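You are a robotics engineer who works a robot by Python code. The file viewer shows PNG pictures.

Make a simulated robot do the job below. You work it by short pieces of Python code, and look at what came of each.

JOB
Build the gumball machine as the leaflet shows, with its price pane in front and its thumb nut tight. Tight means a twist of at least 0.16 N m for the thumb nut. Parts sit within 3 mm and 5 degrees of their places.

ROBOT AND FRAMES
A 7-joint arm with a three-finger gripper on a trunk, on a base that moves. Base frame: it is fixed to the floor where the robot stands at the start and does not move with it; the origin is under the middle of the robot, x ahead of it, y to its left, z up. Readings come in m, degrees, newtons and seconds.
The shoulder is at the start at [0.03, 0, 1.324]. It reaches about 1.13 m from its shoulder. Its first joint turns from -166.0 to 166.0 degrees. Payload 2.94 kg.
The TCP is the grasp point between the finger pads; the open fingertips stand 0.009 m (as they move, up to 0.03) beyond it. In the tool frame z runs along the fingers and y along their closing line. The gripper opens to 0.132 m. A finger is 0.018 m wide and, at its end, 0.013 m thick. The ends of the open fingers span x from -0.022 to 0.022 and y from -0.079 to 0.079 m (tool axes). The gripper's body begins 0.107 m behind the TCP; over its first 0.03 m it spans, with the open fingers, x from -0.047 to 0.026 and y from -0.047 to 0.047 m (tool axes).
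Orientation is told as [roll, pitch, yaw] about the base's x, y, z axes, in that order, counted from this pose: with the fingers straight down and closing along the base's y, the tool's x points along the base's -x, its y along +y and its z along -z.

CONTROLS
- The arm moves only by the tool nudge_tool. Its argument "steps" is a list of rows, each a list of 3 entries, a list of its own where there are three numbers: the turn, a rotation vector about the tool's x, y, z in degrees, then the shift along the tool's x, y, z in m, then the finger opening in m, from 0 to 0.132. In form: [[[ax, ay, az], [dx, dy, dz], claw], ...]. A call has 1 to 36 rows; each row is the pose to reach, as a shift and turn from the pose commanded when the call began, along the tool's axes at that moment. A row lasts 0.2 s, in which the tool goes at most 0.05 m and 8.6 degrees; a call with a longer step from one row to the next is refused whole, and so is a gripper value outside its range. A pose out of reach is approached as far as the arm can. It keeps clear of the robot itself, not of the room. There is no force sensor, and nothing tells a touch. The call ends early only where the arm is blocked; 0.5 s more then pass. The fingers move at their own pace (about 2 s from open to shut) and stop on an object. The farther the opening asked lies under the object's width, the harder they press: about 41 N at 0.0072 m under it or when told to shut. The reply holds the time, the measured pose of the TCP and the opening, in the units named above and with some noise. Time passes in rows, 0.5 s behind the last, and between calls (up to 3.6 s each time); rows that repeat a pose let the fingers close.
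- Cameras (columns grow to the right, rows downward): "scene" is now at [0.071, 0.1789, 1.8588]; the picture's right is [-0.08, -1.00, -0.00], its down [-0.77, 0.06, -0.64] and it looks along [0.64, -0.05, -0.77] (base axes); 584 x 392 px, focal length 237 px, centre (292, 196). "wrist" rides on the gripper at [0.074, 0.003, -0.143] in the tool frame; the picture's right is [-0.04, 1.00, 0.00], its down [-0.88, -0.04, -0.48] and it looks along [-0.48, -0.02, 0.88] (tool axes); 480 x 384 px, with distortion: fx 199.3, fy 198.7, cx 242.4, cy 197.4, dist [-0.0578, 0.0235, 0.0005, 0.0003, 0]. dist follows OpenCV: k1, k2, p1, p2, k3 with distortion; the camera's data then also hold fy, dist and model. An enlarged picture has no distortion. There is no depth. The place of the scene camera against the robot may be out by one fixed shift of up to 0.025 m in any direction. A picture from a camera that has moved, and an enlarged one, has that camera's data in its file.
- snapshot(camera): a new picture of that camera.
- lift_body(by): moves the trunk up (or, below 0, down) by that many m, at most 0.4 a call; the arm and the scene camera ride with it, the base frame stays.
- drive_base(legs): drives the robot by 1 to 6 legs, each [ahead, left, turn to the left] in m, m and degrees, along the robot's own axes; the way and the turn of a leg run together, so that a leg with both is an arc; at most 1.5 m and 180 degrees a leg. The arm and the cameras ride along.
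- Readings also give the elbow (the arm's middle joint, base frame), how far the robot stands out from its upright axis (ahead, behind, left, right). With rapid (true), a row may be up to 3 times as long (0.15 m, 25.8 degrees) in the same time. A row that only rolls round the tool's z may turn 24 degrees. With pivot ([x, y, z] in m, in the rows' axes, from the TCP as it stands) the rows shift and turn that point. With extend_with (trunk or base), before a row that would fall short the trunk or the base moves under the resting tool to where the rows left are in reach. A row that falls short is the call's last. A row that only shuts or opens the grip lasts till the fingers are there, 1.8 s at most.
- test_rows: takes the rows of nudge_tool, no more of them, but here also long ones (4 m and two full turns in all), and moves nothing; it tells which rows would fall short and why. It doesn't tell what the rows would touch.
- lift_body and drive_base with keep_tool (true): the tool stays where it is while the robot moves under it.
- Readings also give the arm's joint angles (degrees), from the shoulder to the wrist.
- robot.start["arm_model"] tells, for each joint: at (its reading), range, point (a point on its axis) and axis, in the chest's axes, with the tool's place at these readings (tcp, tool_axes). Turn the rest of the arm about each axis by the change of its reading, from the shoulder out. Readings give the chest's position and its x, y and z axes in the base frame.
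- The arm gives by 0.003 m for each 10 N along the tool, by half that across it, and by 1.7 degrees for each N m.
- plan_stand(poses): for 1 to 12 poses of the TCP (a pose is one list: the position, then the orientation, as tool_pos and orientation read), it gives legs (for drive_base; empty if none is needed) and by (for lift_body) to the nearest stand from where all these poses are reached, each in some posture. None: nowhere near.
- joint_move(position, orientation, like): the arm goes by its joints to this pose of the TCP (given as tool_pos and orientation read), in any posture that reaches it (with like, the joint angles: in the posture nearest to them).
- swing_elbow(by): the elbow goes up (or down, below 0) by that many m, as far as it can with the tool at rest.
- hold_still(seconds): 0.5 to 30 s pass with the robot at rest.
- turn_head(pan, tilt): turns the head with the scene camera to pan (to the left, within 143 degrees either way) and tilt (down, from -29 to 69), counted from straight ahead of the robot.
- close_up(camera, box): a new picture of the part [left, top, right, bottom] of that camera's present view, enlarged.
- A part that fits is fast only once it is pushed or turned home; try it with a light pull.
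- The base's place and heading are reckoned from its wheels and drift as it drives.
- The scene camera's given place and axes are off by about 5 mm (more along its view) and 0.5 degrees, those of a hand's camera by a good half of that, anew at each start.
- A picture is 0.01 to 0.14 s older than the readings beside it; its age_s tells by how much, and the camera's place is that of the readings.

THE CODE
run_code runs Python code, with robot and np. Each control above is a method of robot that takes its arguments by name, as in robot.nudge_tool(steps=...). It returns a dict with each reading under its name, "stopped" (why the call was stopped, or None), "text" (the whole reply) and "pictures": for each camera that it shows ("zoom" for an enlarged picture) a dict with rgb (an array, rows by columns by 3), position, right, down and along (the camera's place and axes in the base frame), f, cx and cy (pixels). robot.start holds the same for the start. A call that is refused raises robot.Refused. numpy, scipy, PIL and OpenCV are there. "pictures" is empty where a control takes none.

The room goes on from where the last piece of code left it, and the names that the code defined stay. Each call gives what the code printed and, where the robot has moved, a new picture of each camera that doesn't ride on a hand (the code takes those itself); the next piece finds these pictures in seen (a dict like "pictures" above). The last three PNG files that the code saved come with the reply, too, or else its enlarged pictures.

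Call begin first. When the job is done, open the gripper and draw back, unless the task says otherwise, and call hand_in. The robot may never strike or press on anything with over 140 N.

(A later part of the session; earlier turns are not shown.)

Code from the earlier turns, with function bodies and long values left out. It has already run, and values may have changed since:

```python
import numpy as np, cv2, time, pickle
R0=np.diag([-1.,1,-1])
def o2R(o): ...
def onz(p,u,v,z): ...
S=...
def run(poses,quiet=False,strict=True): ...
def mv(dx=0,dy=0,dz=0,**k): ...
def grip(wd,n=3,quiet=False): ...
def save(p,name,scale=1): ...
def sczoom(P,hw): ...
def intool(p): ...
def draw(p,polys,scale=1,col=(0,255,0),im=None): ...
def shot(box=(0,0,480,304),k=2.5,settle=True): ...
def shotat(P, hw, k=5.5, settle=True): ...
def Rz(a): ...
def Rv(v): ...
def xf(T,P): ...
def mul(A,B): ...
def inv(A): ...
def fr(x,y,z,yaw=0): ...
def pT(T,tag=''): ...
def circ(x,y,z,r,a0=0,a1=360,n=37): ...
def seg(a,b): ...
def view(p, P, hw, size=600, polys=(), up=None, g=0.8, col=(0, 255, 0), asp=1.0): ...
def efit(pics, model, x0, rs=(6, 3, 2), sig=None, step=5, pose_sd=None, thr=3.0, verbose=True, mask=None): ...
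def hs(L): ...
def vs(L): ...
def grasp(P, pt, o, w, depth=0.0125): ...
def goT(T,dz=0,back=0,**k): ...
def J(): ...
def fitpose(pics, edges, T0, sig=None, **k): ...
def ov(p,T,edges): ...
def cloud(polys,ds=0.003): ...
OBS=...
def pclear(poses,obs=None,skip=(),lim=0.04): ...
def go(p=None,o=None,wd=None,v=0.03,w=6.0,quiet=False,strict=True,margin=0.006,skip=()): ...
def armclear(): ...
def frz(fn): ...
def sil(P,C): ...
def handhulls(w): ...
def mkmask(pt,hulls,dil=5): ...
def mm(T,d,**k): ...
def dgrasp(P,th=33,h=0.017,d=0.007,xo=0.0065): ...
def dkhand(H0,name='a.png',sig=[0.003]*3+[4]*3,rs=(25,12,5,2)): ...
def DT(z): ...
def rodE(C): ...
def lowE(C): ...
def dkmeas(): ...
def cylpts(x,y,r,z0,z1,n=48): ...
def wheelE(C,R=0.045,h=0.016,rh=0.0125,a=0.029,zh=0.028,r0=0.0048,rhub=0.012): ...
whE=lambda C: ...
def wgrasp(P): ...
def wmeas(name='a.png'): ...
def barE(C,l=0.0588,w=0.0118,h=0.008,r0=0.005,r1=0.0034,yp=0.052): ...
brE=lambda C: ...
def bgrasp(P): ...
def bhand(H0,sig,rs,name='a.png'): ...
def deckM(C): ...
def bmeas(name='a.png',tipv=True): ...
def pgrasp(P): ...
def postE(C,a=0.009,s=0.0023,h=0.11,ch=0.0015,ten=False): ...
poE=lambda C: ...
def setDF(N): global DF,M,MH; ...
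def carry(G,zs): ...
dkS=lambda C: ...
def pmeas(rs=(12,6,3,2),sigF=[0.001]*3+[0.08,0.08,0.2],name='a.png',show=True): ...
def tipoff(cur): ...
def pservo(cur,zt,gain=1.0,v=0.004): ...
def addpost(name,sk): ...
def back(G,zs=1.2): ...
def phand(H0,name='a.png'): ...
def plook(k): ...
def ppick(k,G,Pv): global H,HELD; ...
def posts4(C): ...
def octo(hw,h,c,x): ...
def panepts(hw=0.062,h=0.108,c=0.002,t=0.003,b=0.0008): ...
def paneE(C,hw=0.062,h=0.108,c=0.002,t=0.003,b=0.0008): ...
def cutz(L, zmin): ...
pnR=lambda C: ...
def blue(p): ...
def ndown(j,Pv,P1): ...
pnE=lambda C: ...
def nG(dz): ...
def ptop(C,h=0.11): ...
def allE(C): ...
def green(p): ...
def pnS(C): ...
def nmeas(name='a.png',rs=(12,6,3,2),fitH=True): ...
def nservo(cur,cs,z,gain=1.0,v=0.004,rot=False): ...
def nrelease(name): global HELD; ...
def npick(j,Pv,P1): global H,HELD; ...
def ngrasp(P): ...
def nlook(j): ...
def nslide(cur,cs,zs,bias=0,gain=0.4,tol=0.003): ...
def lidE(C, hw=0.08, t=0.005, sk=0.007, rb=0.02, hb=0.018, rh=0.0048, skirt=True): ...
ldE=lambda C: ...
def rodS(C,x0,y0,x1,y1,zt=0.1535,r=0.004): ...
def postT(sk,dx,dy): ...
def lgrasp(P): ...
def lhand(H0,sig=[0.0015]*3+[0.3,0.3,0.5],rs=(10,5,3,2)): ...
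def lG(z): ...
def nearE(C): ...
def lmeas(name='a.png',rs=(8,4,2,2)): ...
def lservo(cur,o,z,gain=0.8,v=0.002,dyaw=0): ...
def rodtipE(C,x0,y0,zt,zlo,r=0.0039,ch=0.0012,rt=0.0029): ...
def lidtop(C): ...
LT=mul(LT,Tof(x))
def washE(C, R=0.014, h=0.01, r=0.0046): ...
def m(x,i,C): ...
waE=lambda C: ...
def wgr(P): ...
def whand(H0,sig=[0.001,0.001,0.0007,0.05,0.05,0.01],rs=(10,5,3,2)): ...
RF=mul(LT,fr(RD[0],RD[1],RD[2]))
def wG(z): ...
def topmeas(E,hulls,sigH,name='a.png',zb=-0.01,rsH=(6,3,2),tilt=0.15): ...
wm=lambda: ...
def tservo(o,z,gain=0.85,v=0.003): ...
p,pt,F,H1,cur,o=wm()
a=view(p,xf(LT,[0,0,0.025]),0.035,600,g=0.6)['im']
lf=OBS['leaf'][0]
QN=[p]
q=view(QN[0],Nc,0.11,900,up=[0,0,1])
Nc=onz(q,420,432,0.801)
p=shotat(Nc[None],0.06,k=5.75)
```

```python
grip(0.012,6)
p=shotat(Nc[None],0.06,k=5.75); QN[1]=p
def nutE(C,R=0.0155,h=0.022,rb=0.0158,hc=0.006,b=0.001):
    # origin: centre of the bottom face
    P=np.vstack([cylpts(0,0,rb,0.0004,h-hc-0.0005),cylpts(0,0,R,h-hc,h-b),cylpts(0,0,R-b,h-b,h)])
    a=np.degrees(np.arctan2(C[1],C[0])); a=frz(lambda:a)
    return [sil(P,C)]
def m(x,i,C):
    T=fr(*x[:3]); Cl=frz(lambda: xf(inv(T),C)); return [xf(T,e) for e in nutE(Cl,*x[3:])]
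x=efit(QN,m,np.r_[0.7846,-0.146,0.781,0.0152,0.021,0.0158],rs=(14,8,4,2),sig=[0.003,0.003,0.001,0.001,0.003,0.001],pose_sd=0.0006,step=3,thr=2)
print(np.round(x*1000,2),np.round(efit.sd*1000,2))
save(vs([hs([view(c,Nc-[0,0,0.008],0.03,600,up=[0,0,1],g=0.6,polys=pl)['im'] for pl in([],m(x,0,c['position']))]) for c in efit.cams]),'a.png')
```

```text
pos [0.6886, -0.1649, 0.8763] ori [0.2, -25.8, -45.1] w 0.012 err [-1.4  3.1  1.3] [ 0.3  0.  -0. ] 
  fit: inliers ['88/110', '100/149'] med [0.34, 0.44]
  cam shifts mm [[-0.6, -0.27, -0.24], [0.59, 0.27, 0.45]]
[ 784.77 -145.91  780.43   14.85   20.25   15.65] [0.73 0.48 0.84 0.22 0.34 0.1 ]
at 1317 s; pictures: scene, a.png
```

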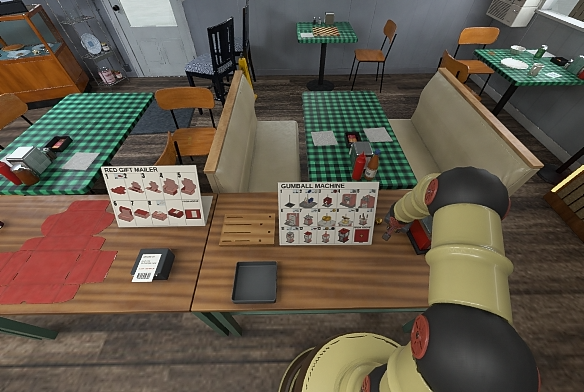

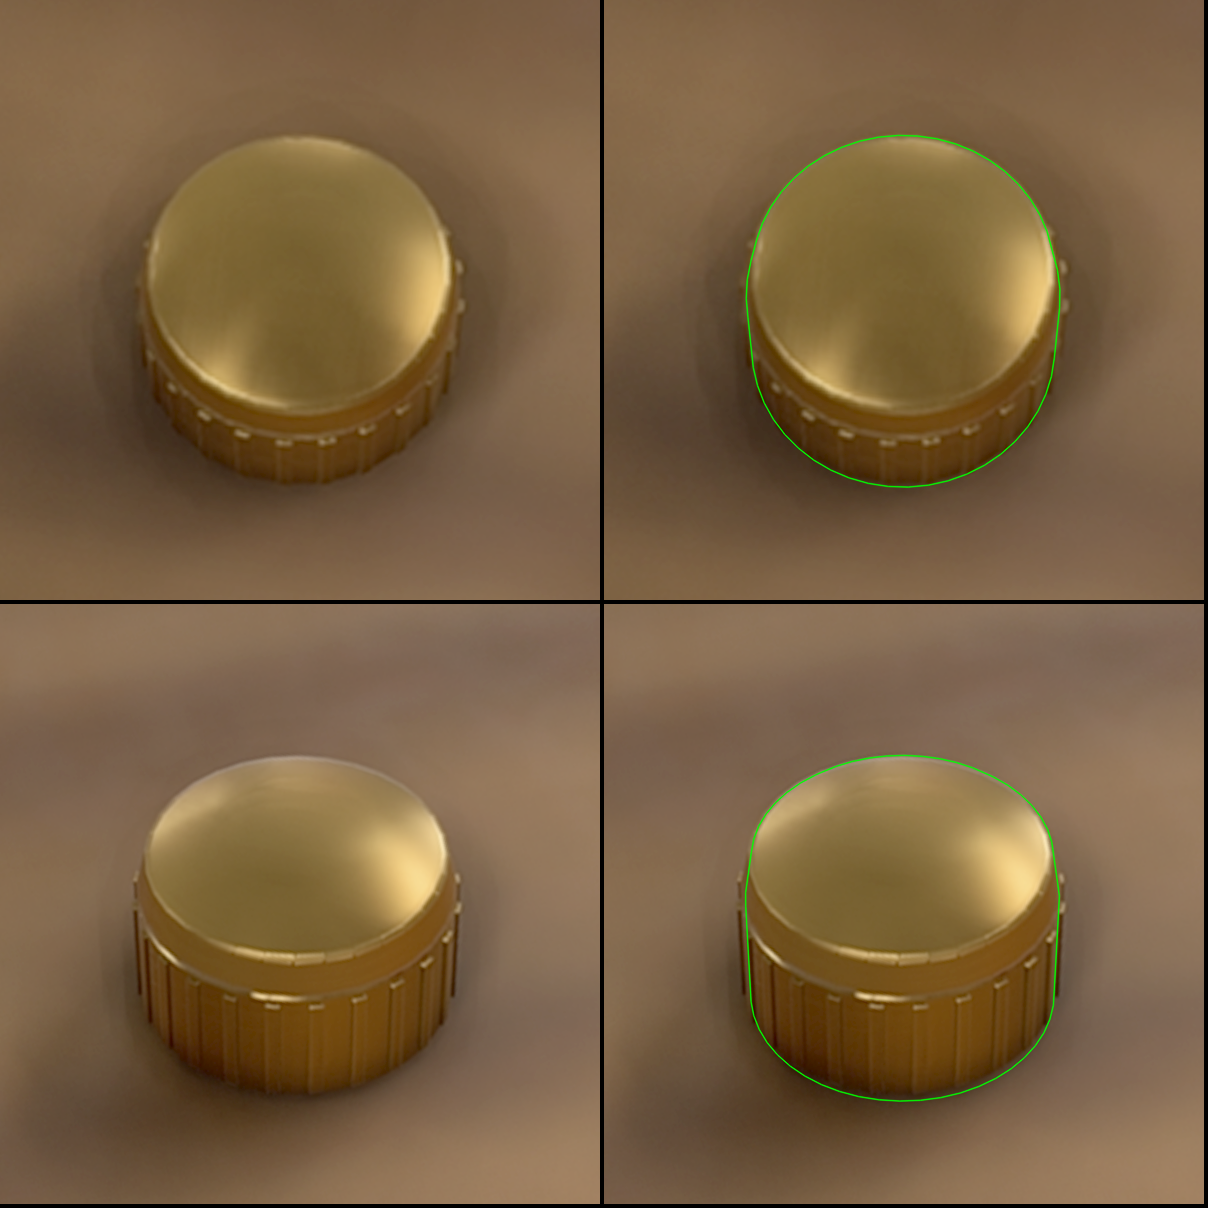

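```python
NF=fr(*x[:3]); ND=np.array([0.015,0.0198,0.0157]); nuE=lambda C: nutE(C,*ND)
go([0.70,-0.165,0.95],[0,-10,-35],w=3,quiet=True); J()
grip(0.05,4,quiet=True)
go([0.76,-0.175,1.12],[0,0,0]); J()
p=shot(k=2.5); lf=OBS['leaf'][0]; sel=lf[lf[:,1]<-0.05]
a=draw(p,[q[None] for q in sel[::3]])
s=sczoom(np.array([0.78,-0.1,0.95]),0.2)
b=draw(s,[q[None] for q in sel[::3]],scale=2)
save(hs([a,b]),'a.png')
for roll in (0,2,4):
    for yaw in (-15,0,15):
        G=grasp(NF,[0,0,0.003],[roll,0,yaw],0.03,depth=0); print(roll,yaw,end=''); pclear([(G[0]+[0,0,dz],G[1],0.046) for dz in np.arange(0,0.25,0.01)],lim=0.035,skip=('table',))
```

```text
[27.7, 37.4, 8.2, 99.9, -3.0, 24.2, 10.7] [0.4179, -0.0107, 1.5363]
 pos [0.7593, -0.1727, 1.1222] ori [0.0, -0.3, 0.0] w 0.0498 err [-0.7  2.3  2.2] [-0.  -0.3 -0. ] 
[26.9, 39.4, -1.9, 81.0, 0.2, 61.0, -26.4] [0.4072, 0.0019, 1.5573]
0 -15  clear {'leaf': (np.float64(6.4), 'body', 0)}
0 0  clear {'leaf': (np.float64(8.8), 'body', 6)}
0 15  clear {'leaf': (np.float64(4.6), 'body', 4)}
2 -15  clear {'leaf': (np.float64(11.2), 'body', 5)}
2 0  clear {'leaf': (np.float64(13.6), 'body', 12)}
2 15  clear {'leaf': (np.float64(9.2), 'body', 10)}
4 -15  clear {'leaf': (np.float64(12.8), 'fing', 17)}
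4 0  clear {'leaf': (np.float64(14.6), 'fing', 23)}
4 15  clear {'leaf': (np.float64(11.4), 'fing', 21)}
at 1324 s; pictures: scene
```

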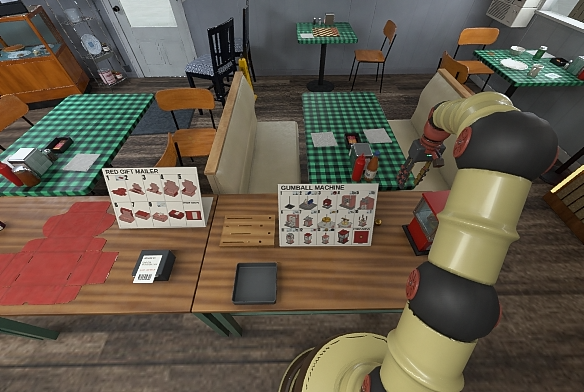

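```python
print(a.shape,b.shape)
save(a,'a.png',scale=min(1,1100/a.shape[1])); save(b,'b.png',scale=min(1,1000/b.shape[1]))
```

```text
(791, 1245, 3) (784, 1168, 3)
at 1324 s; pictures: a.png, b.png
```

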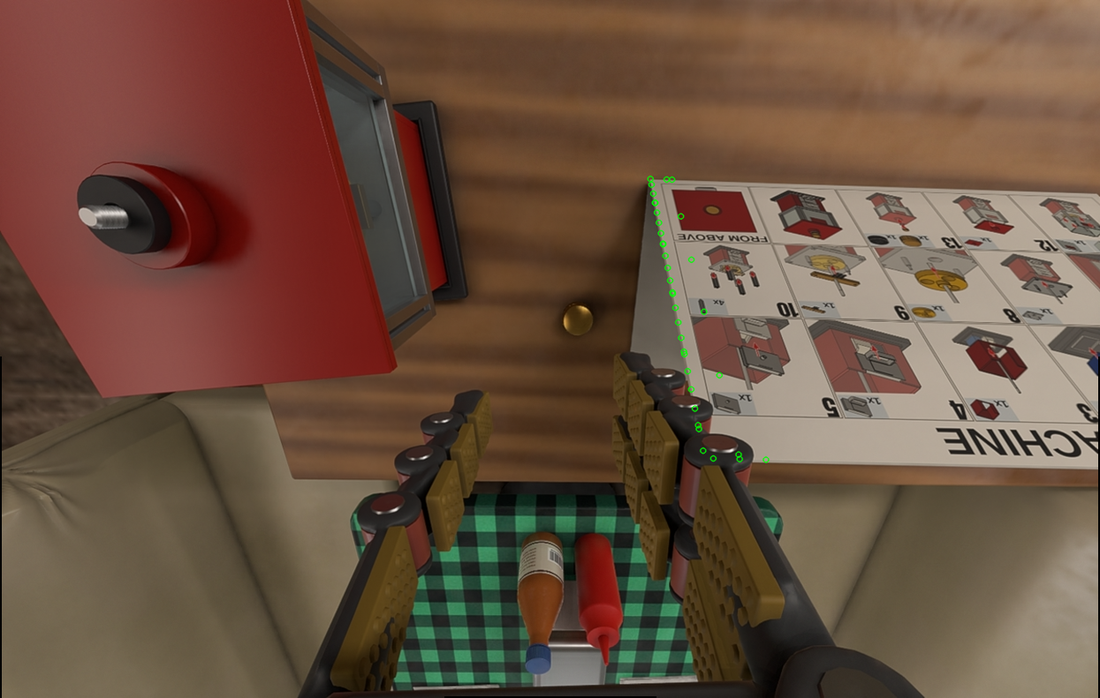

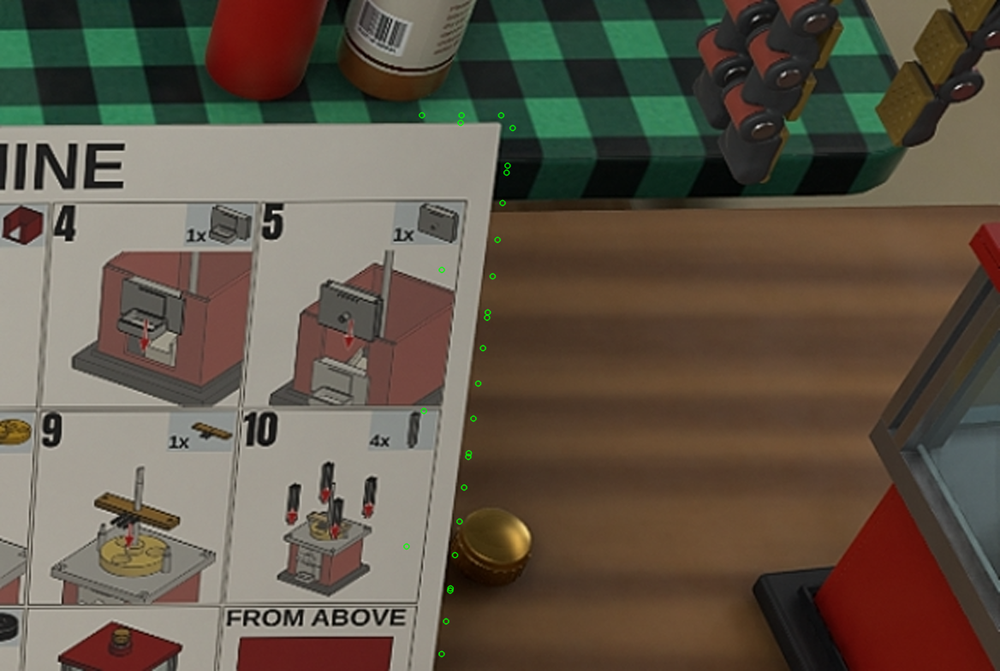

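```python
def ugr(P,roll=3): return grasp(P,[0,-0.0006,0.0036],[roll,0,0],0.031,depth=0)
G=ugr(NF); bias=np.array([0.0005,0.0033,0.0])
Gc=(G[0]-bias,G[1])
go(Gc[0]+[-0.01,-0.018,0.27],Gc[1],quiet=True); go(Gc[0]+[-0.004,-0.008,0.12],v=0.02,quiet=True); goT(Gc,back=0.035,v=0.012); armclear(); pclear([(np.array(S.r['tool_pos']),S.R,0.05)],skip=('table',))
def uhand(H0,sig=[0.0015,0.0015,0.001,0.1,0.1,0.01],rs=(10,5,3,2)):
    p=shotat(xf(mul((S.p,S.R),H0),[[0,0,0.01]]),0.035,k=5.75); pt=intool(p)
    return p,pt,fitpose([pt],nuE,H0,sig=sig,rs=rs,step=3,thr=2,mask=mkmask(pt,handhulls(S.r['width']),2))
Tm=lambda:(np.array(S.r['tool_pos']),o2R(S.r['orientation']))
p,pt,H1=uhand(mul(inv(Tm()),NF)); pT(mul(p['T'],H1),'nut')
save(view(pt,xf(H1,[0,0,0.01]),0.04,700,polys=ov(pt,H1,nuE),g=0.6)['im'],'a.png')
s=sczoom(np.array([0.78,-0.13,0.97]),0.22); save(s,'b.png',1.7)
```

```text
pos [0.7843, -0.1508, 0.85] ori [3.1, 0.0, -0.1] w 0.0498 err [0.  2.4 1.3] [ 0.1 -0.  -0.1] 
  arm clear {'leaf': 61, 'm_p3': 90, 'm_lid': 82} joints [25.4, 58.3, 7.1, 73.1, 4.2, 42.6, -27.8] chest z 1.2304
  clear {'leaf': (np.float64(22.7), 'body', 0)}
  fit: inliers ['102/164'] med [0.45]
  delta mm [-0.12 -1.16  0.19] deg [-0.  0. -0.] sd [0.17 0.07 0.45 0.1  0.1  0.01]
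nut [ 784.89 -146.95  779.97] [-0.    0.01 -0.  ]
at 1330 s; pictures: scene, a.png, b.png
```

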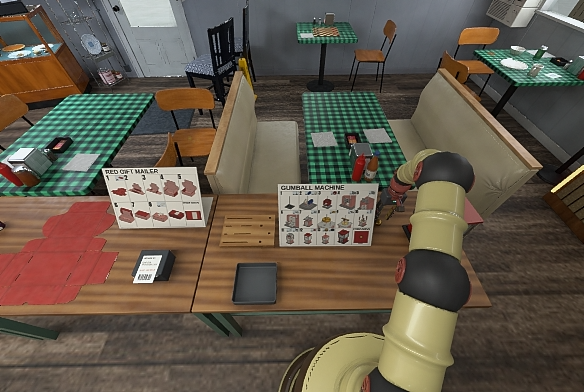

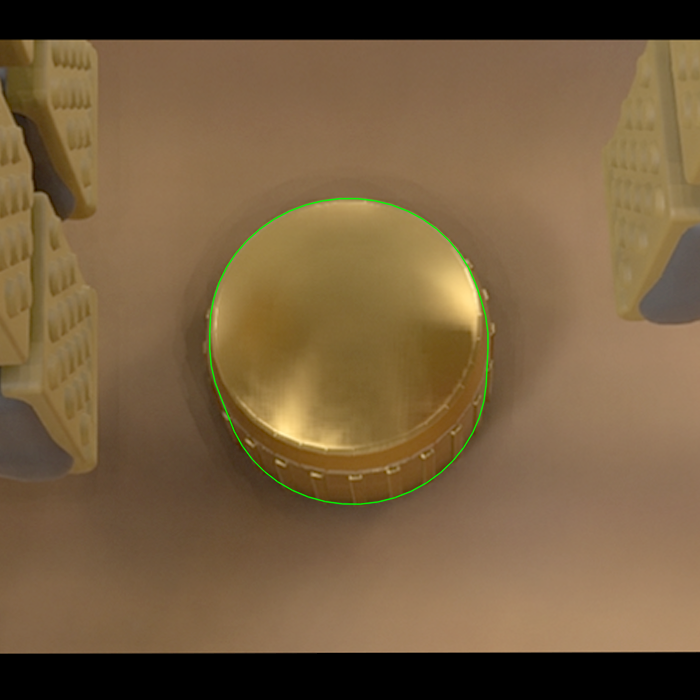

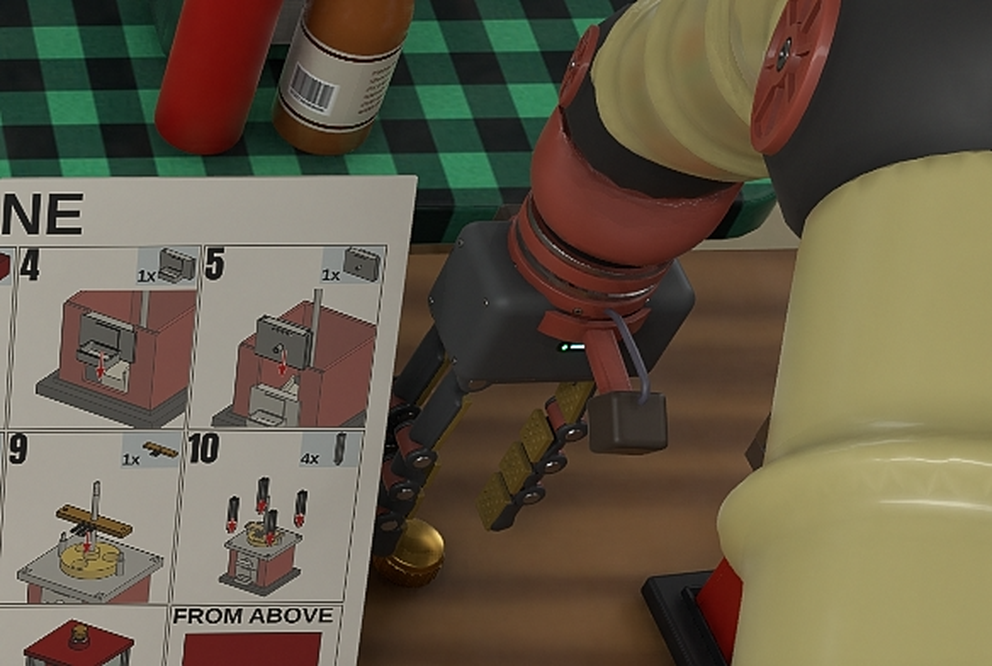

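```python
Hwant=inv(ugr(fr(0,0,0)))
QN.append(p)
d=xf(inv(H1),xf(Hwant,[0,0,0.01]))-[0,0,0.01]; print(np.round(d*1000,2))
mm(NF,-(d*1000-[0,0,3]),v=0.008,margin=0.002)
for it in range(3):
    p,pt,H1=uhand(mul(inv(Tm()),NF))
    d=xf(inv(H1),xf(Hwant,[0,0,0.01]))-[0,0,0.01]; print('hand offset mm',np.round(d*1000,2))
    if np.abs(d).max()<0.0007 or it==2: break
    mm(NF,-d*1000*0.85,quiet=True)
assert np.abs(d).max()<0.0015
QN.append(p)
grip(0.037,2,quiet=True); grip(0.022,4)
go(S.p-S.R[:,2]*0.02,v=0.004,margin=0.002)
p,pt,H=uhand((H1[0],Rv([0,0,0])@R0),sig=[0.001,0.001,0.001,2,2,0.01]); pT(H,'nut in tool')
save(hs([view(pt,xf(H,[0,0,0.01]),0.028,700,polys=pl,g=0.6)['im'] for pl in([],ov(pt,H,nuE))]),'a.png')
```

```text
[-0.34 -1.53 36.09]
 pos [0.7863, -0.1478, 0.8173] ori [3.1, 0.0, -0.1] w 0.0498 err [1.7 3.9 1.7] [ 0.1 -0.  -0.1] 
  fit: inliers ['134/212'] med [0.41]
  delta mm [1.15 0.22 0.32] deg [ 0. -0.  0.] sd [0.15 0.05 0.31 0.1  0.1  0.01]
hand offset mm [0.39 0.09 3.26]
  fit: inliers ['142/218'] med [0.4]
  delta mm [ 0.83  0.17 -0.18] deg [ 0. -0.  0.] sd [0.15 0.05 0.3  0.1  0.1  0.01]
hand offset mm [-0.5   0.34  0.26]
 pos [0.7854, -0.1476, 0.8136] ori [3.0, -0.4, -0.2] w 0.0309 err [1.1 4.1 0.8] [-0.  -0.4 -0.2] 
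 pos [0.7848, -0.1499, 0.8343] ori [3.1, -0.4, 0.0] w 0.0309 err [0.5 2.9 1.5] [ 0.1 -0.4  0. ] 
  fit: inliers ['112/218'] med [0.29]
  delta mm [-0.15  0.09 -0.12] deg [-2.12 -0.04 -0.  ] sd [0.15 0.1  0.69 0.57 1.45 0.01]
nut in tool [-0.35  0.13 33.72] [177.88   0.04 180.  ]
at 1338 s; pictures: scene, a.png
```

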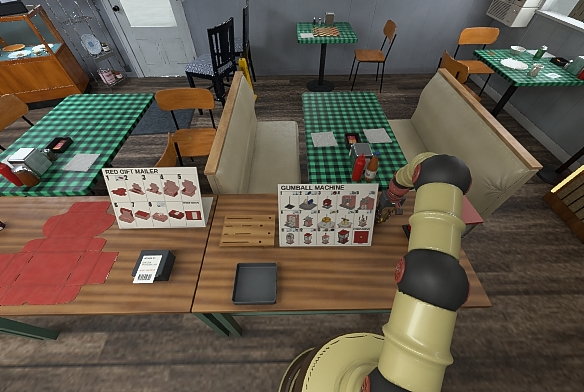

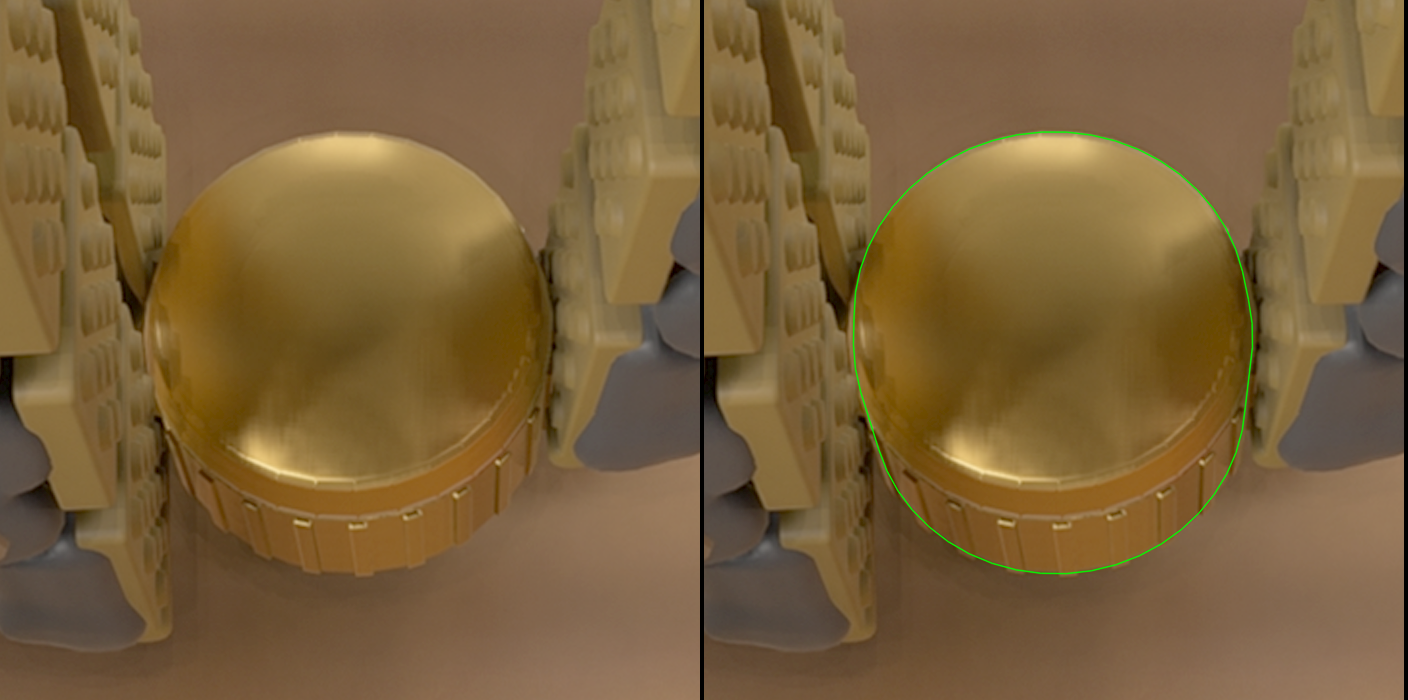

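```python
pin0=pt
HELD=(H,[-0.016,0.016,-0.016,0.016,0,0.02])
go(S.p+[-0.01,-0.008,0.06],v=0.012,quiet=True); go([0.72,-0.168,0.95],v=0.015,quiet=True); go([0.62,-0.13,0.92],[0,0,0],v=0.02); J()
def nut2(C,ph,R=0.016,hk=0.014,Rc=0.015,h=0.0195,rw=0.0007,rr=0.0163,ribs=True):
    a=frz(lambda:np.degrees(np.arctan2(C[1],C[0])))
    E=[circ(0,0,h,Rc,a+95,a+265,19),circ(0,0,h-0.0003,Rc+0.0002,a-55,a+55,12),circ(0,0,hk,R,a-55,a+55,12),circ(0,0,0.0002,R,a-55,a+55,12)]
    if ribs:
        ks=frz(lambda:[k for k in range(24) if abs((ph+15*k-a+180)%360-180)<42])
        for k in ks:
            Rk=Rz(ph+15*k)
            for s in(-1,1): E.append(seg([rr,s*rw,0.001],[rr,s*rw,hk-0.0012])@Rk.T)
    return E
ims=[]
for q,T in ((QN[1],NF),(QN[3],mul(QN[3]['T'],H1)),(pin0,H)):
    up=T[1][:,2]; ims.append(vs([view(q,xf(T,[0,0,0.008]),0.02,620,up=up,g=0.7,polys=pl,asp=0.95)['im'] for pl in([],ov(q,T,lambda C:nut2(C,0)))]))
save(hs(ims),'a.png')
```

```text
pos [0.6199, -0.1259, 0.9209] ori [0.3, -0.1, 0.0] w 0.0309 err [-0.1  4.1  0.9] [ 0.3 -0.1  0. ] 
[29.1, 33.2, 16.7, 101.9, 0.7, 28.0, -28.9] [0.4072, -0.0158, 1.5353]
at 1344 s; pictures: scene, a.png
```

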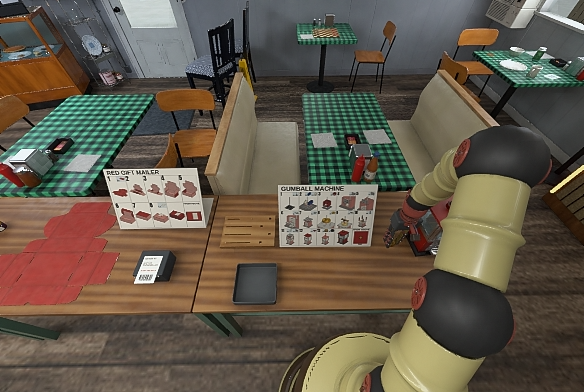

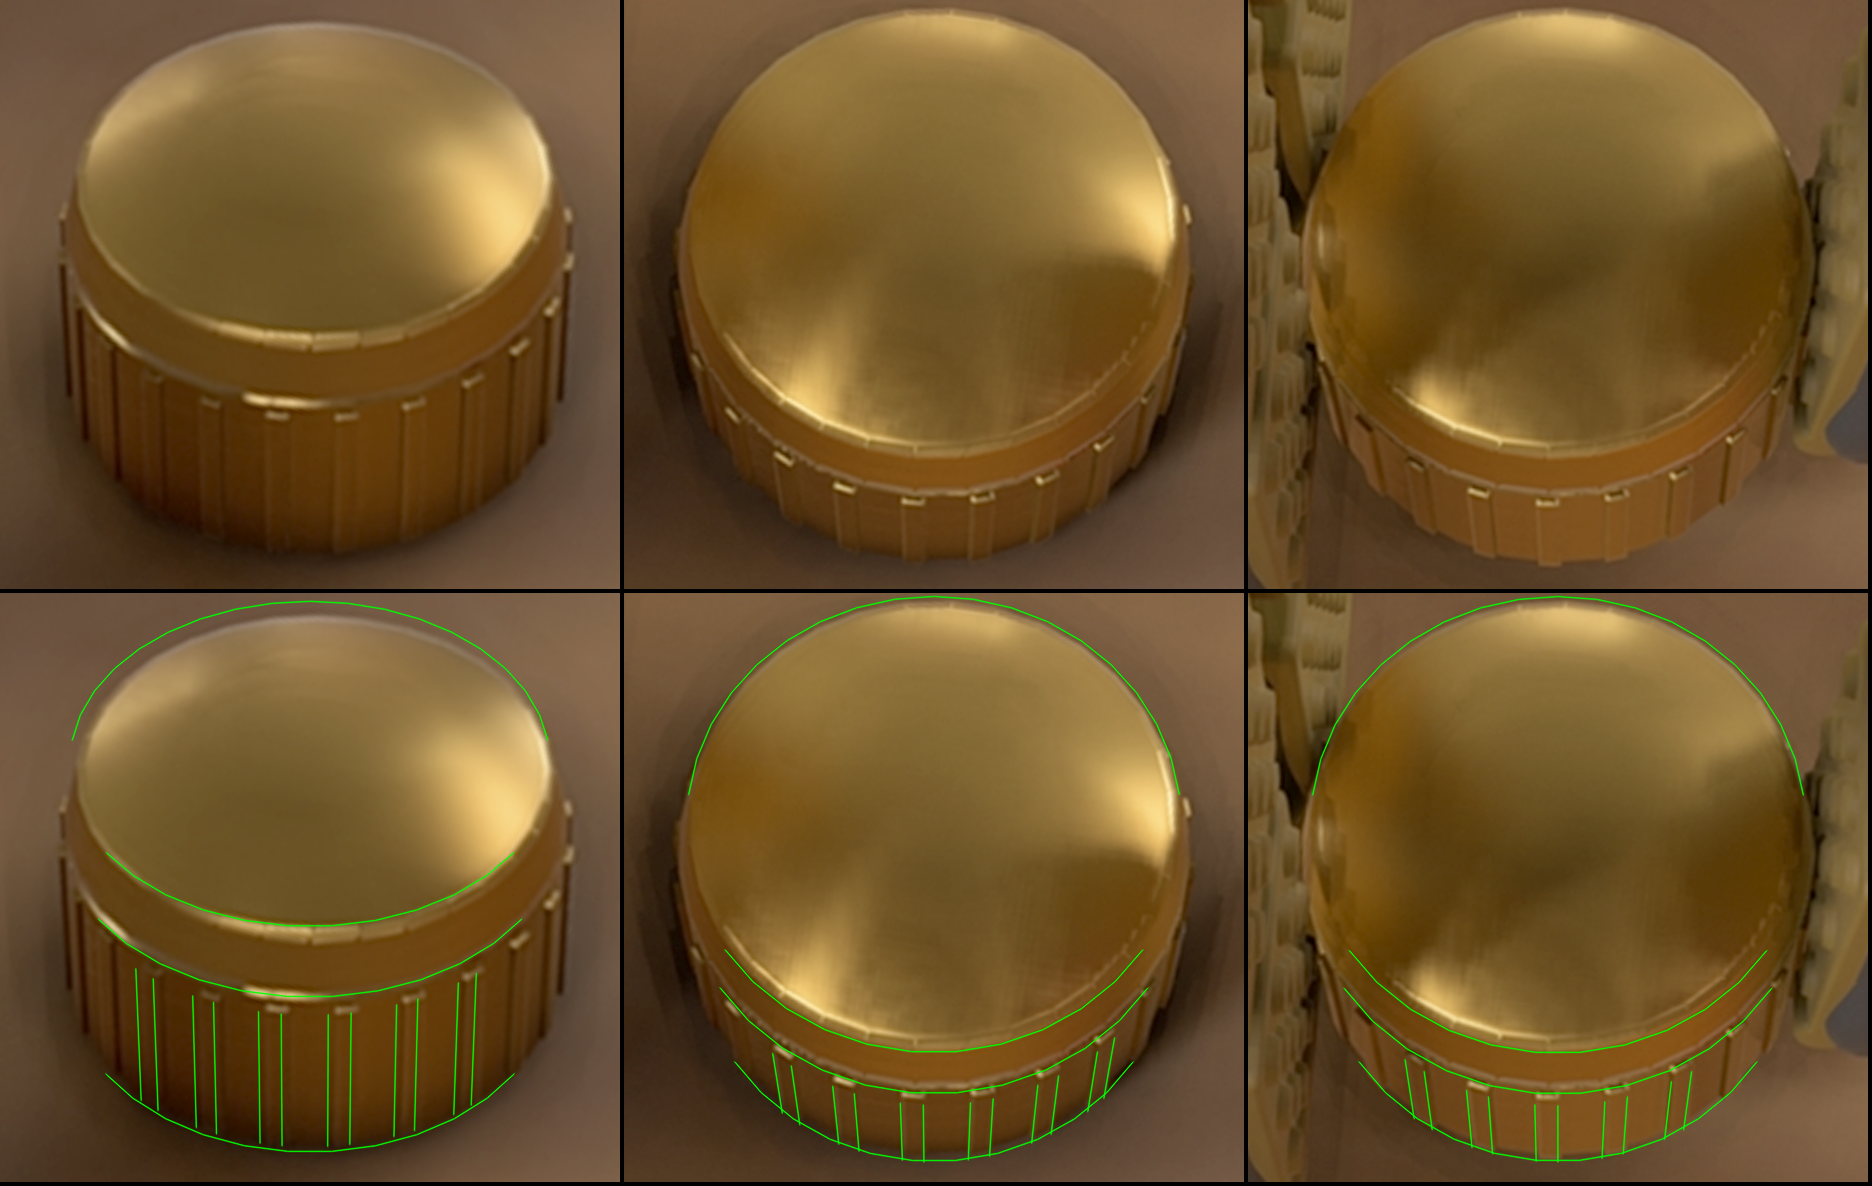

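```python
N2=fr(0.60,-0.11,0.7808)
G=mul(N2,inv(H)); pT((G[0],G[1]@R0))
go(G[0]+[0,-0.003,0.03],G[1],v=0.015); 
e=np.array(S.r['tool_pos'])-S.p; sync_e=[]
go(G[0]+[0,-0.003,0.006],v=0.006,margin=0.001)
zs=[S.r['tool_pos'][2]-S.p[2]]
for i in range(3): r=robot.hold_still(seconds=0.5); zs.append(r['tool_pos'][2]-S.p[2])
print(np.round(zs,4))
go(G[0]+[0,-0.003,-np.mean(zs)-0.0003],v=0.002,margin=-1)
grip(0.048,5); HELD=None
go(S.p+[0,0,0.004],[0,0,0],v=0.003,margin=-1)
p,pt,H1=uhand(mul(inv(Tm()),N2)); N2=mul(p['T'],H1); pT(N2,'nut'); N2=fr(*N2[0]); Q2=[p]
save(hs([view(pt,xf(H1,[0,0,0.01]),0.03,600,polys=pl,g=0.6)['im'] for pl in([],ov(pt,H1,nuE))]),'a.png')
```

```text
[ 599.67 -111.38  814.5 ] [2.12 0.04 0.  ]
 pos [0.5995, -0.1108, 0.8446] ori [2.3, 0.1, -0.1] w 0.0309 err [-0.2  3.6  0.1] [ 0.2  0.1 -0.1] 
 pos [0.599, -0.1105, 0.8205] ori [2.3, 0.2, -0.1] w 0.0309 err [-0.7  3.9  0. ] [ 0.2  0.2 -0.1] 
[0.     0.0002 0.0002 0.0002]
 pos [0.5999, -0.1103, 0.8156] ori [2.3, 0.2, -0.1] w 0.0309 err [0.2 4.1 1.6] [ 0.2  0.2 -0.1] 
 pos [0.6002, -0.1102, 0.8159] ori [2.3, 0.2, -0.1] w 0.0479 err [0.5 4.2 1.9] [ 0.2  0.2 -0.1] 
 pos [0.6001, -0.1121, 0.8184] ori [-0.2, -0.2, -0.1] w 0.0479 err [0.4 2.3 0.4] [-0.2 -0.2 -0.1] 
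  fit: inliers ['125/208'] med [0.53]
  delta mm [ 0.05  0.74 -0.39] deg [-0.   -0.01 -0.  ] sd [0.17 0.06 0.35 0.1  0.1  0.01]
nut [ 600.13 -109.31  780.4 ] [ 0.07  0.03 -0.07]
at 1354 s; pictures: scene, a.png
```

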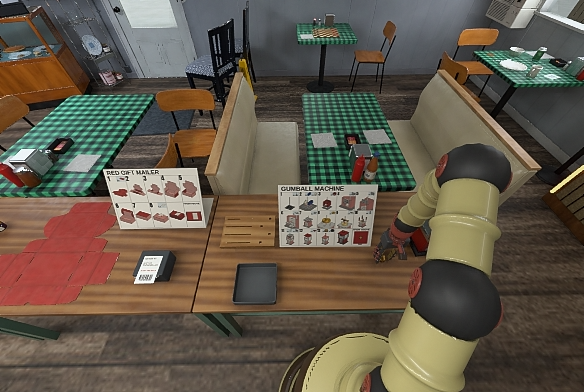

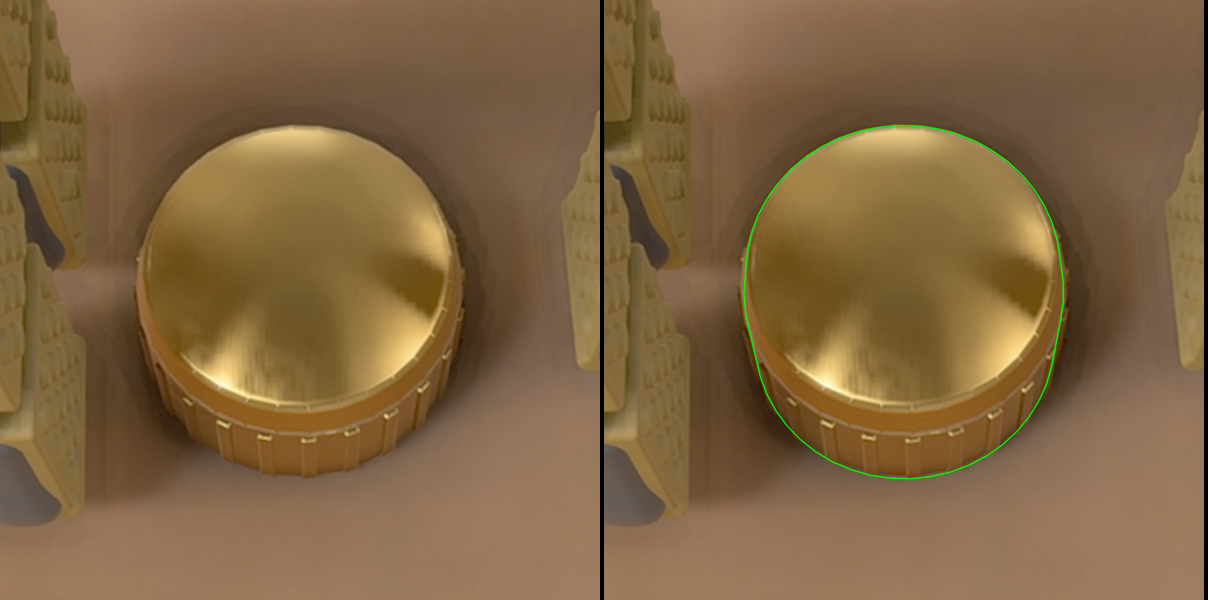

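```python
mv(dz=0.02,v=0.008,margin=0.002,quiet=True)
p0=S.p.copy()
def turn(yaw_to,w=20,piv=None,dz=0,wd=None):
    # pure turn about the vertical through piv (default: the TCP), by yaw_to degrees (relative)
    n=max(2,int(np.ceil(abs(yaw_to)/w))); k=np.r_[0.4,np.ones(n-1),0.6,0.3]; ts=np.cumsum(k)/k.sum(); piv=S.p if piv is None else piv
    return [(piv+Rz(yaw_to*t)@(S.p-piv)+[0,0,dz*t],Rz(yaw_to*t)@S.R,S.w if wd is None else wd) for t in ts]
Q2=[]
for d_ in (90,-90,-90,-90):
    run(turn(d_,w=8),quiet=True); p=shotat(xf(N2,[[0,0,0.01]]),0.035,k=5.75); Q2.append(p); print(S.r['joint angles'],np.round((p['T'][0]-S.p)*1000,2))
run(turn(180,w=8),quiet=True); J()
def m(x,i,C):
    T=fr(*x[:3]); Cl=frz(lambda: xf(inv(T),C)); return [xf(T,e) for e in nut2(Cl,x[3],*x[4:8],ribs=False)]
x=efit(Q2,m,np.r_[N2[0],0,0.016,0.0145,0.0147,0.0195],rs=(6,3,2),sig=[0.002,0.002,0.001,1,0.0005,0.001,0.001,0.001],pose_sd=0.0005,step=3,thr=2)
print(np.round(x*1000,2),np.round(efit.sd*1000,2))
save(hs([view(c,x[:3]+[0,0,0.008],0.021,470,up=[0,0,1],g=0.7,polys=m(x,0,c['position']))['im'] for c in efit.cams]),'a.png')
```

```text
[28.6, 37.9, 23.0, 100.0, -0.5, 18.8, -117.4] [-0.68  1.66 -0.23]
[28.7, 38.0, 24.1, 98.8, 0.7, 18.7, -28.8] [1.31 2.79 1.04]
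[28.6, 37.4, 25.4, 98.1, 0.4, 18.8, 61.6] [ 0.47  2.92 -1.7 ]
[28.6, 36.7, 26.5, 97.5, 0.1, 19.0, 152.1] [0.35 3.51 0.57]
[28.7, 35.7, 28.5, 96.1, 1.0, 19.5, -29.0] [0.4392, -0.0266, 1.4826]
  fit: inliers ['132/235', '178/237', '175/237', '171/237'] med [0.39, 0.48, 0.39, 0.43]
  cam shifts mm [[0.48, 0.3, 0.38], [-0.28, -0.14, -0.52], [-0.42, 0.03, 0.5], [0.2, -0.18, -0.36]]
[ 600.6  -109.53  780.36    0.     15.73   13.29   14.75   18.74] [   0.26    0.26    0.68 1000.      0.13    0.22    0.05    0.47]
at 1376 s; pictures: scene, a.png
```

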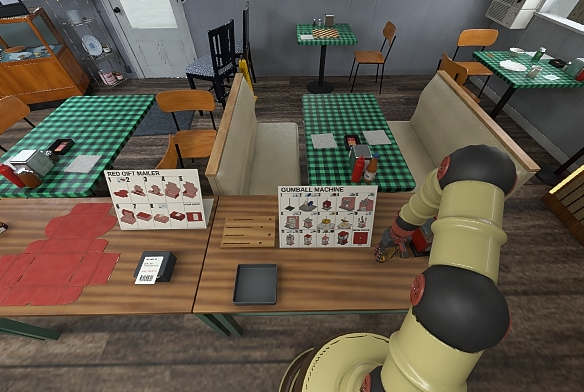

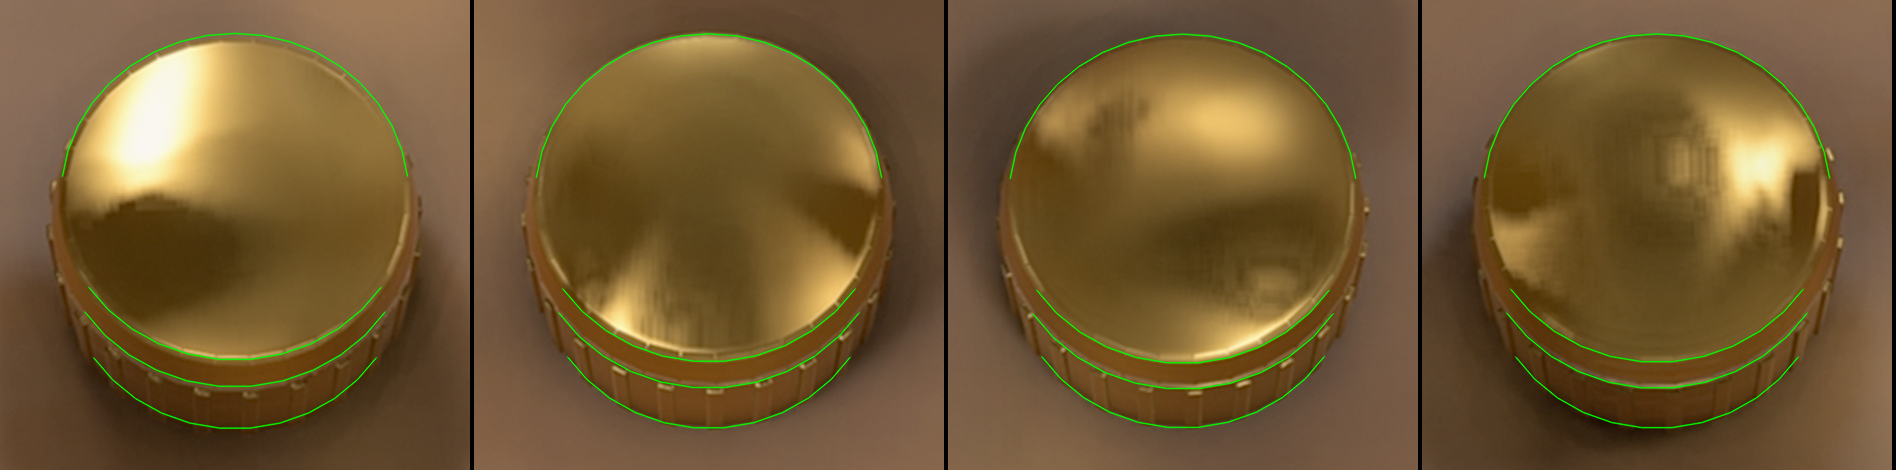

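```python
N2=fr(*x[:3]); ND2=x[4:8].copy(); nuE=lambda C: nut2(C,0,*ND2,ribs=False)
Hwant=inv(ugr(fr(0,0,0),0))
p,pt,H1=uhand(mul(inv(Tm()),N2),rs=(8,4,2))
d=xf(inv(H1),xf(Hwant,[0,0,0.01]))-[0,0,0.01]; print(np.round(d*1000,2))
mm(N2,-(d*1000-[0,0,2]),v=0.006,margin=0.001)
for it in range(4):
    p,pt,H1=uhand(mul(inv(Tm()),N2),sig=[0.001,0.001,0.0007,0.1,0.1,0.01],rs=(8,4,2))
    d=xf(inv(H1),xf(Hwant,[0,0,0.01]))-[0,0,0.01]; print('hand offset mm',np.round(d*1000,2))
    if np.abs(d).max()<0.0006 or it==3: break
    mm(N2,-d*1000*0.75,quiet=True)
assert np.abs(d).max()<0.0015
Hb=H1; ptb=pt
grip(0.036,2,quiet=True); grip(0.022,4)
mv(dz=0.02,v=0.004,margin=0.001)
p,pt,H=uhand(H1,sig=[0.001,0.001,0.0005,1,1,0.01],rs=(8,4,2)); pT(H,'nut in tool'); pT(Hb,'before')
save(hs([view(q,xf(H,[0,0,0.01]),0.022,600,polys=pl,g=0.6)['im'] for q,pl in((ptb,[]),(pt,[]),(pt,ov(pt,H,nuE)))]),'a.png')
```

```text
fit: inliers ['129/237'] med [0.61]
  delta mm [-0.03  1.42  0.79] deg [ 0. -0. -0.] sd [0.16 0.08 0.45 0.1  0.1  0.01]
[-0.39 -1.54 25.1 ]
 pos [0.6013, -0.1096, 0.8153] ori [0.1, -0.2, 0.0] w 0.0479 err [1.2 3.2 0.4] [ 0.1 -0.2  0. ] 
  fit: inliers ['190/264'] med [0.41]
  delta mm [0.15 0.23 0.73] deg [-0.   -0.03 -0.  ] sd [0.11 0.05 0.26 0.1  0.1  0.01]
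hand offset mm [0.64 0.34 0.86]
  fit: inliers ['193/267'] med [0.44]
  delta mm [-0.15 -0.44  0.45] deg [-0.   -0.03 -0.  ] sd [0.11 0.05 0.26 0.1  0.1  0.01]
hand offset mm [ 0.54 -0.39  0.14]
 pos [0.6009, -0.1109, 0.8147] ori [0.0, 0.1, -0.1] w 0.0308 err [1.3 2.2 0.4] [ 0.   0.1 -0.1] 
 pos [0.6021, -0.1101, 0.8349] ori [-0.1, 0.1, -0.1] w 0.0308 err [2.5 3.  0.6] [-0.1  0.1 -0.1] 
  fit: inliers ['149/261'] med [0.65]
  delta mm [ 0.   -0.48 -0.52] deg [-0.44  1.12  0.  ] sd [0.14 0.13 0.34 0.47 0.31 0.01]
nut in tool [ 0.57  0.49 34.01] [ 179.46   -1.29 -179.99]
before [ 0.57  0.97 33.48] [ 179.9    -0.17 -180.  ]
at 1384 s; pictures: scene, a.png
```

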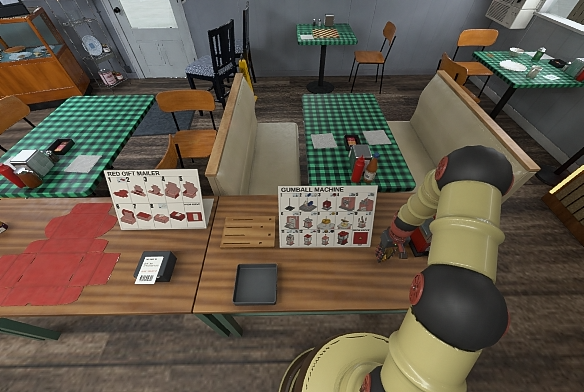

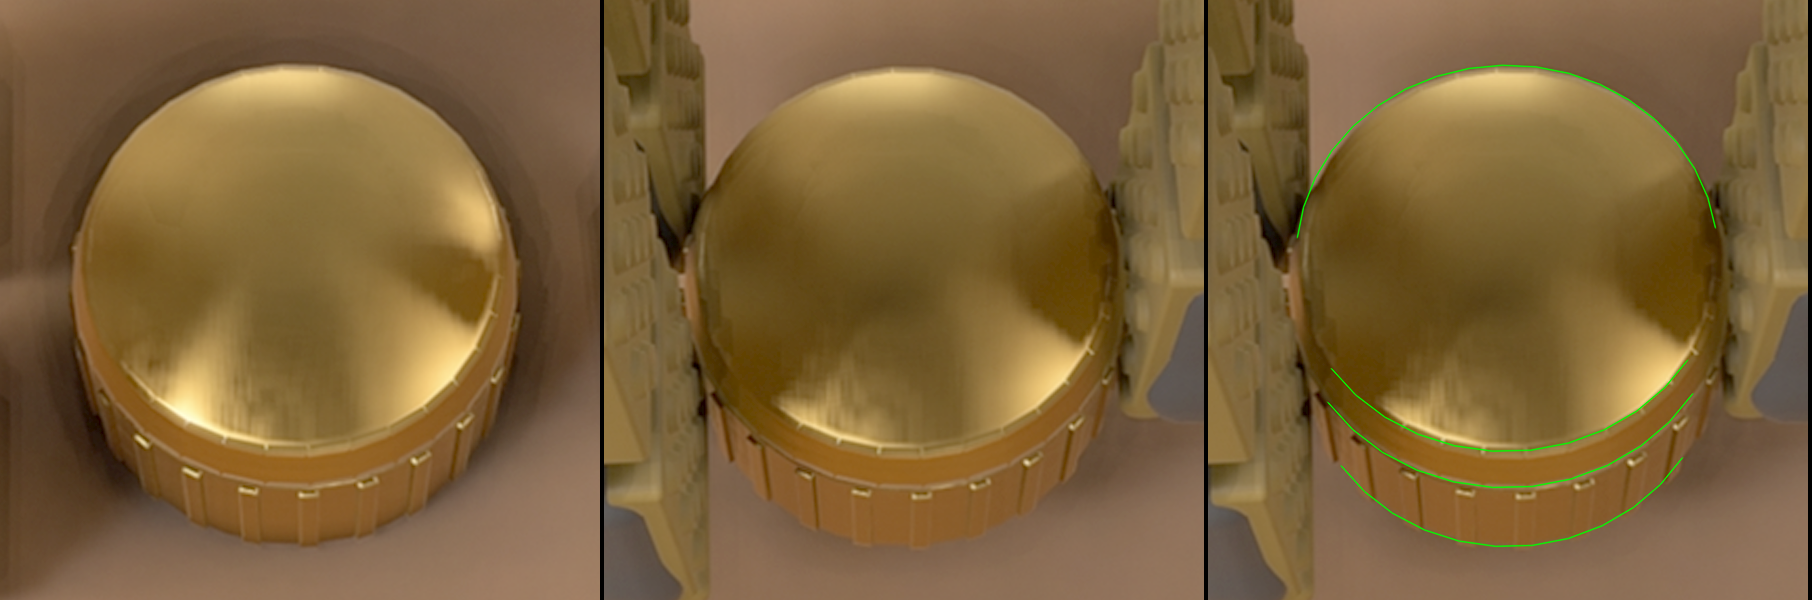

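```python
H=fitpose([pt],nuE,(Hb[0]+[0.0001,-0.0004,0],Hb[1]),sig=[0.0003,0.0003,0.0002,0.05,0.05,0.01],rs=(3,2),step=3,thr=2,mask=mkmask(pt,handhulls(S.r['width']),2)); pT(H)
HELD=(H,[-0.016,0.016,-0.016,0.016,0,0.02])
go([0.60,-0.12,1.0],v=0.02,quiet=True); go([0.61,-0.15,1.17],v=0.025,quiet=True); go([RF[0][0],RF[0][1]-0.003,1.17],v=0.025,quiet=True)
run(turn(118,w=8),quiet=True); J()
def uG(z): 
    R=S.R; return RF[0]+[0,0,z]-R@H[0]
go(uG(0.02)-[0,0.003,0],v=0.01)
def um(name='a.png'): return topmeas(nuE,[cylpts(0,0,0.0165,0,0.0195)],[0.0002]*3+[0.05,0.05,0.01],zb=0,name=name,rsH=(3,2))
p,pt,F,H1,cur,o=um()
```

```text
fit: inliers ['167/269'] med [0.53]
  delta mm [-0.09 -0.15 -0.07] deg [ 0.   -0.01  0.  ] sd [0.08 0.05 0.16 0.05 0.05 0.01]
 [ 0.76  0.42 33.55] [ 179.9    -0.16 -180.  ]
[41.7, 37.2, 7.8, 65.6, 0.2, 69.1, -159.0] [0.3719, -0.0733, 1.5492]
 pos [0.6816, -0.3397, 1.1294] ori [0.0, -0.1, 117.7] w 0.0308 err [-1.   3.2  0.4] [ 0.1  0.  -0.3] 
  fit: inliers ['182/269'] med [0.43]
  delta mm [-0.02 -0.02 -0.01] deg [ 0.   -0.01  0.  ] sd [0.07 0.05 0.16 0.05 0.05 0.01]
  fit: inliers ['454/727'] med [0.26]
  delta mm [-0.46 -0.6  -0.07] deg [ 0.05  0.14 -0.14] sd [0.05 0.04 0.09 0.08 0.1  0.03]
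   mouth vs rod tip mm [-0.64  0.5  20.73] axis tilt [-0.31  0.08] err [-1.1  3.1  0.6]
at 1398 s; pictures: scene, a.png
```

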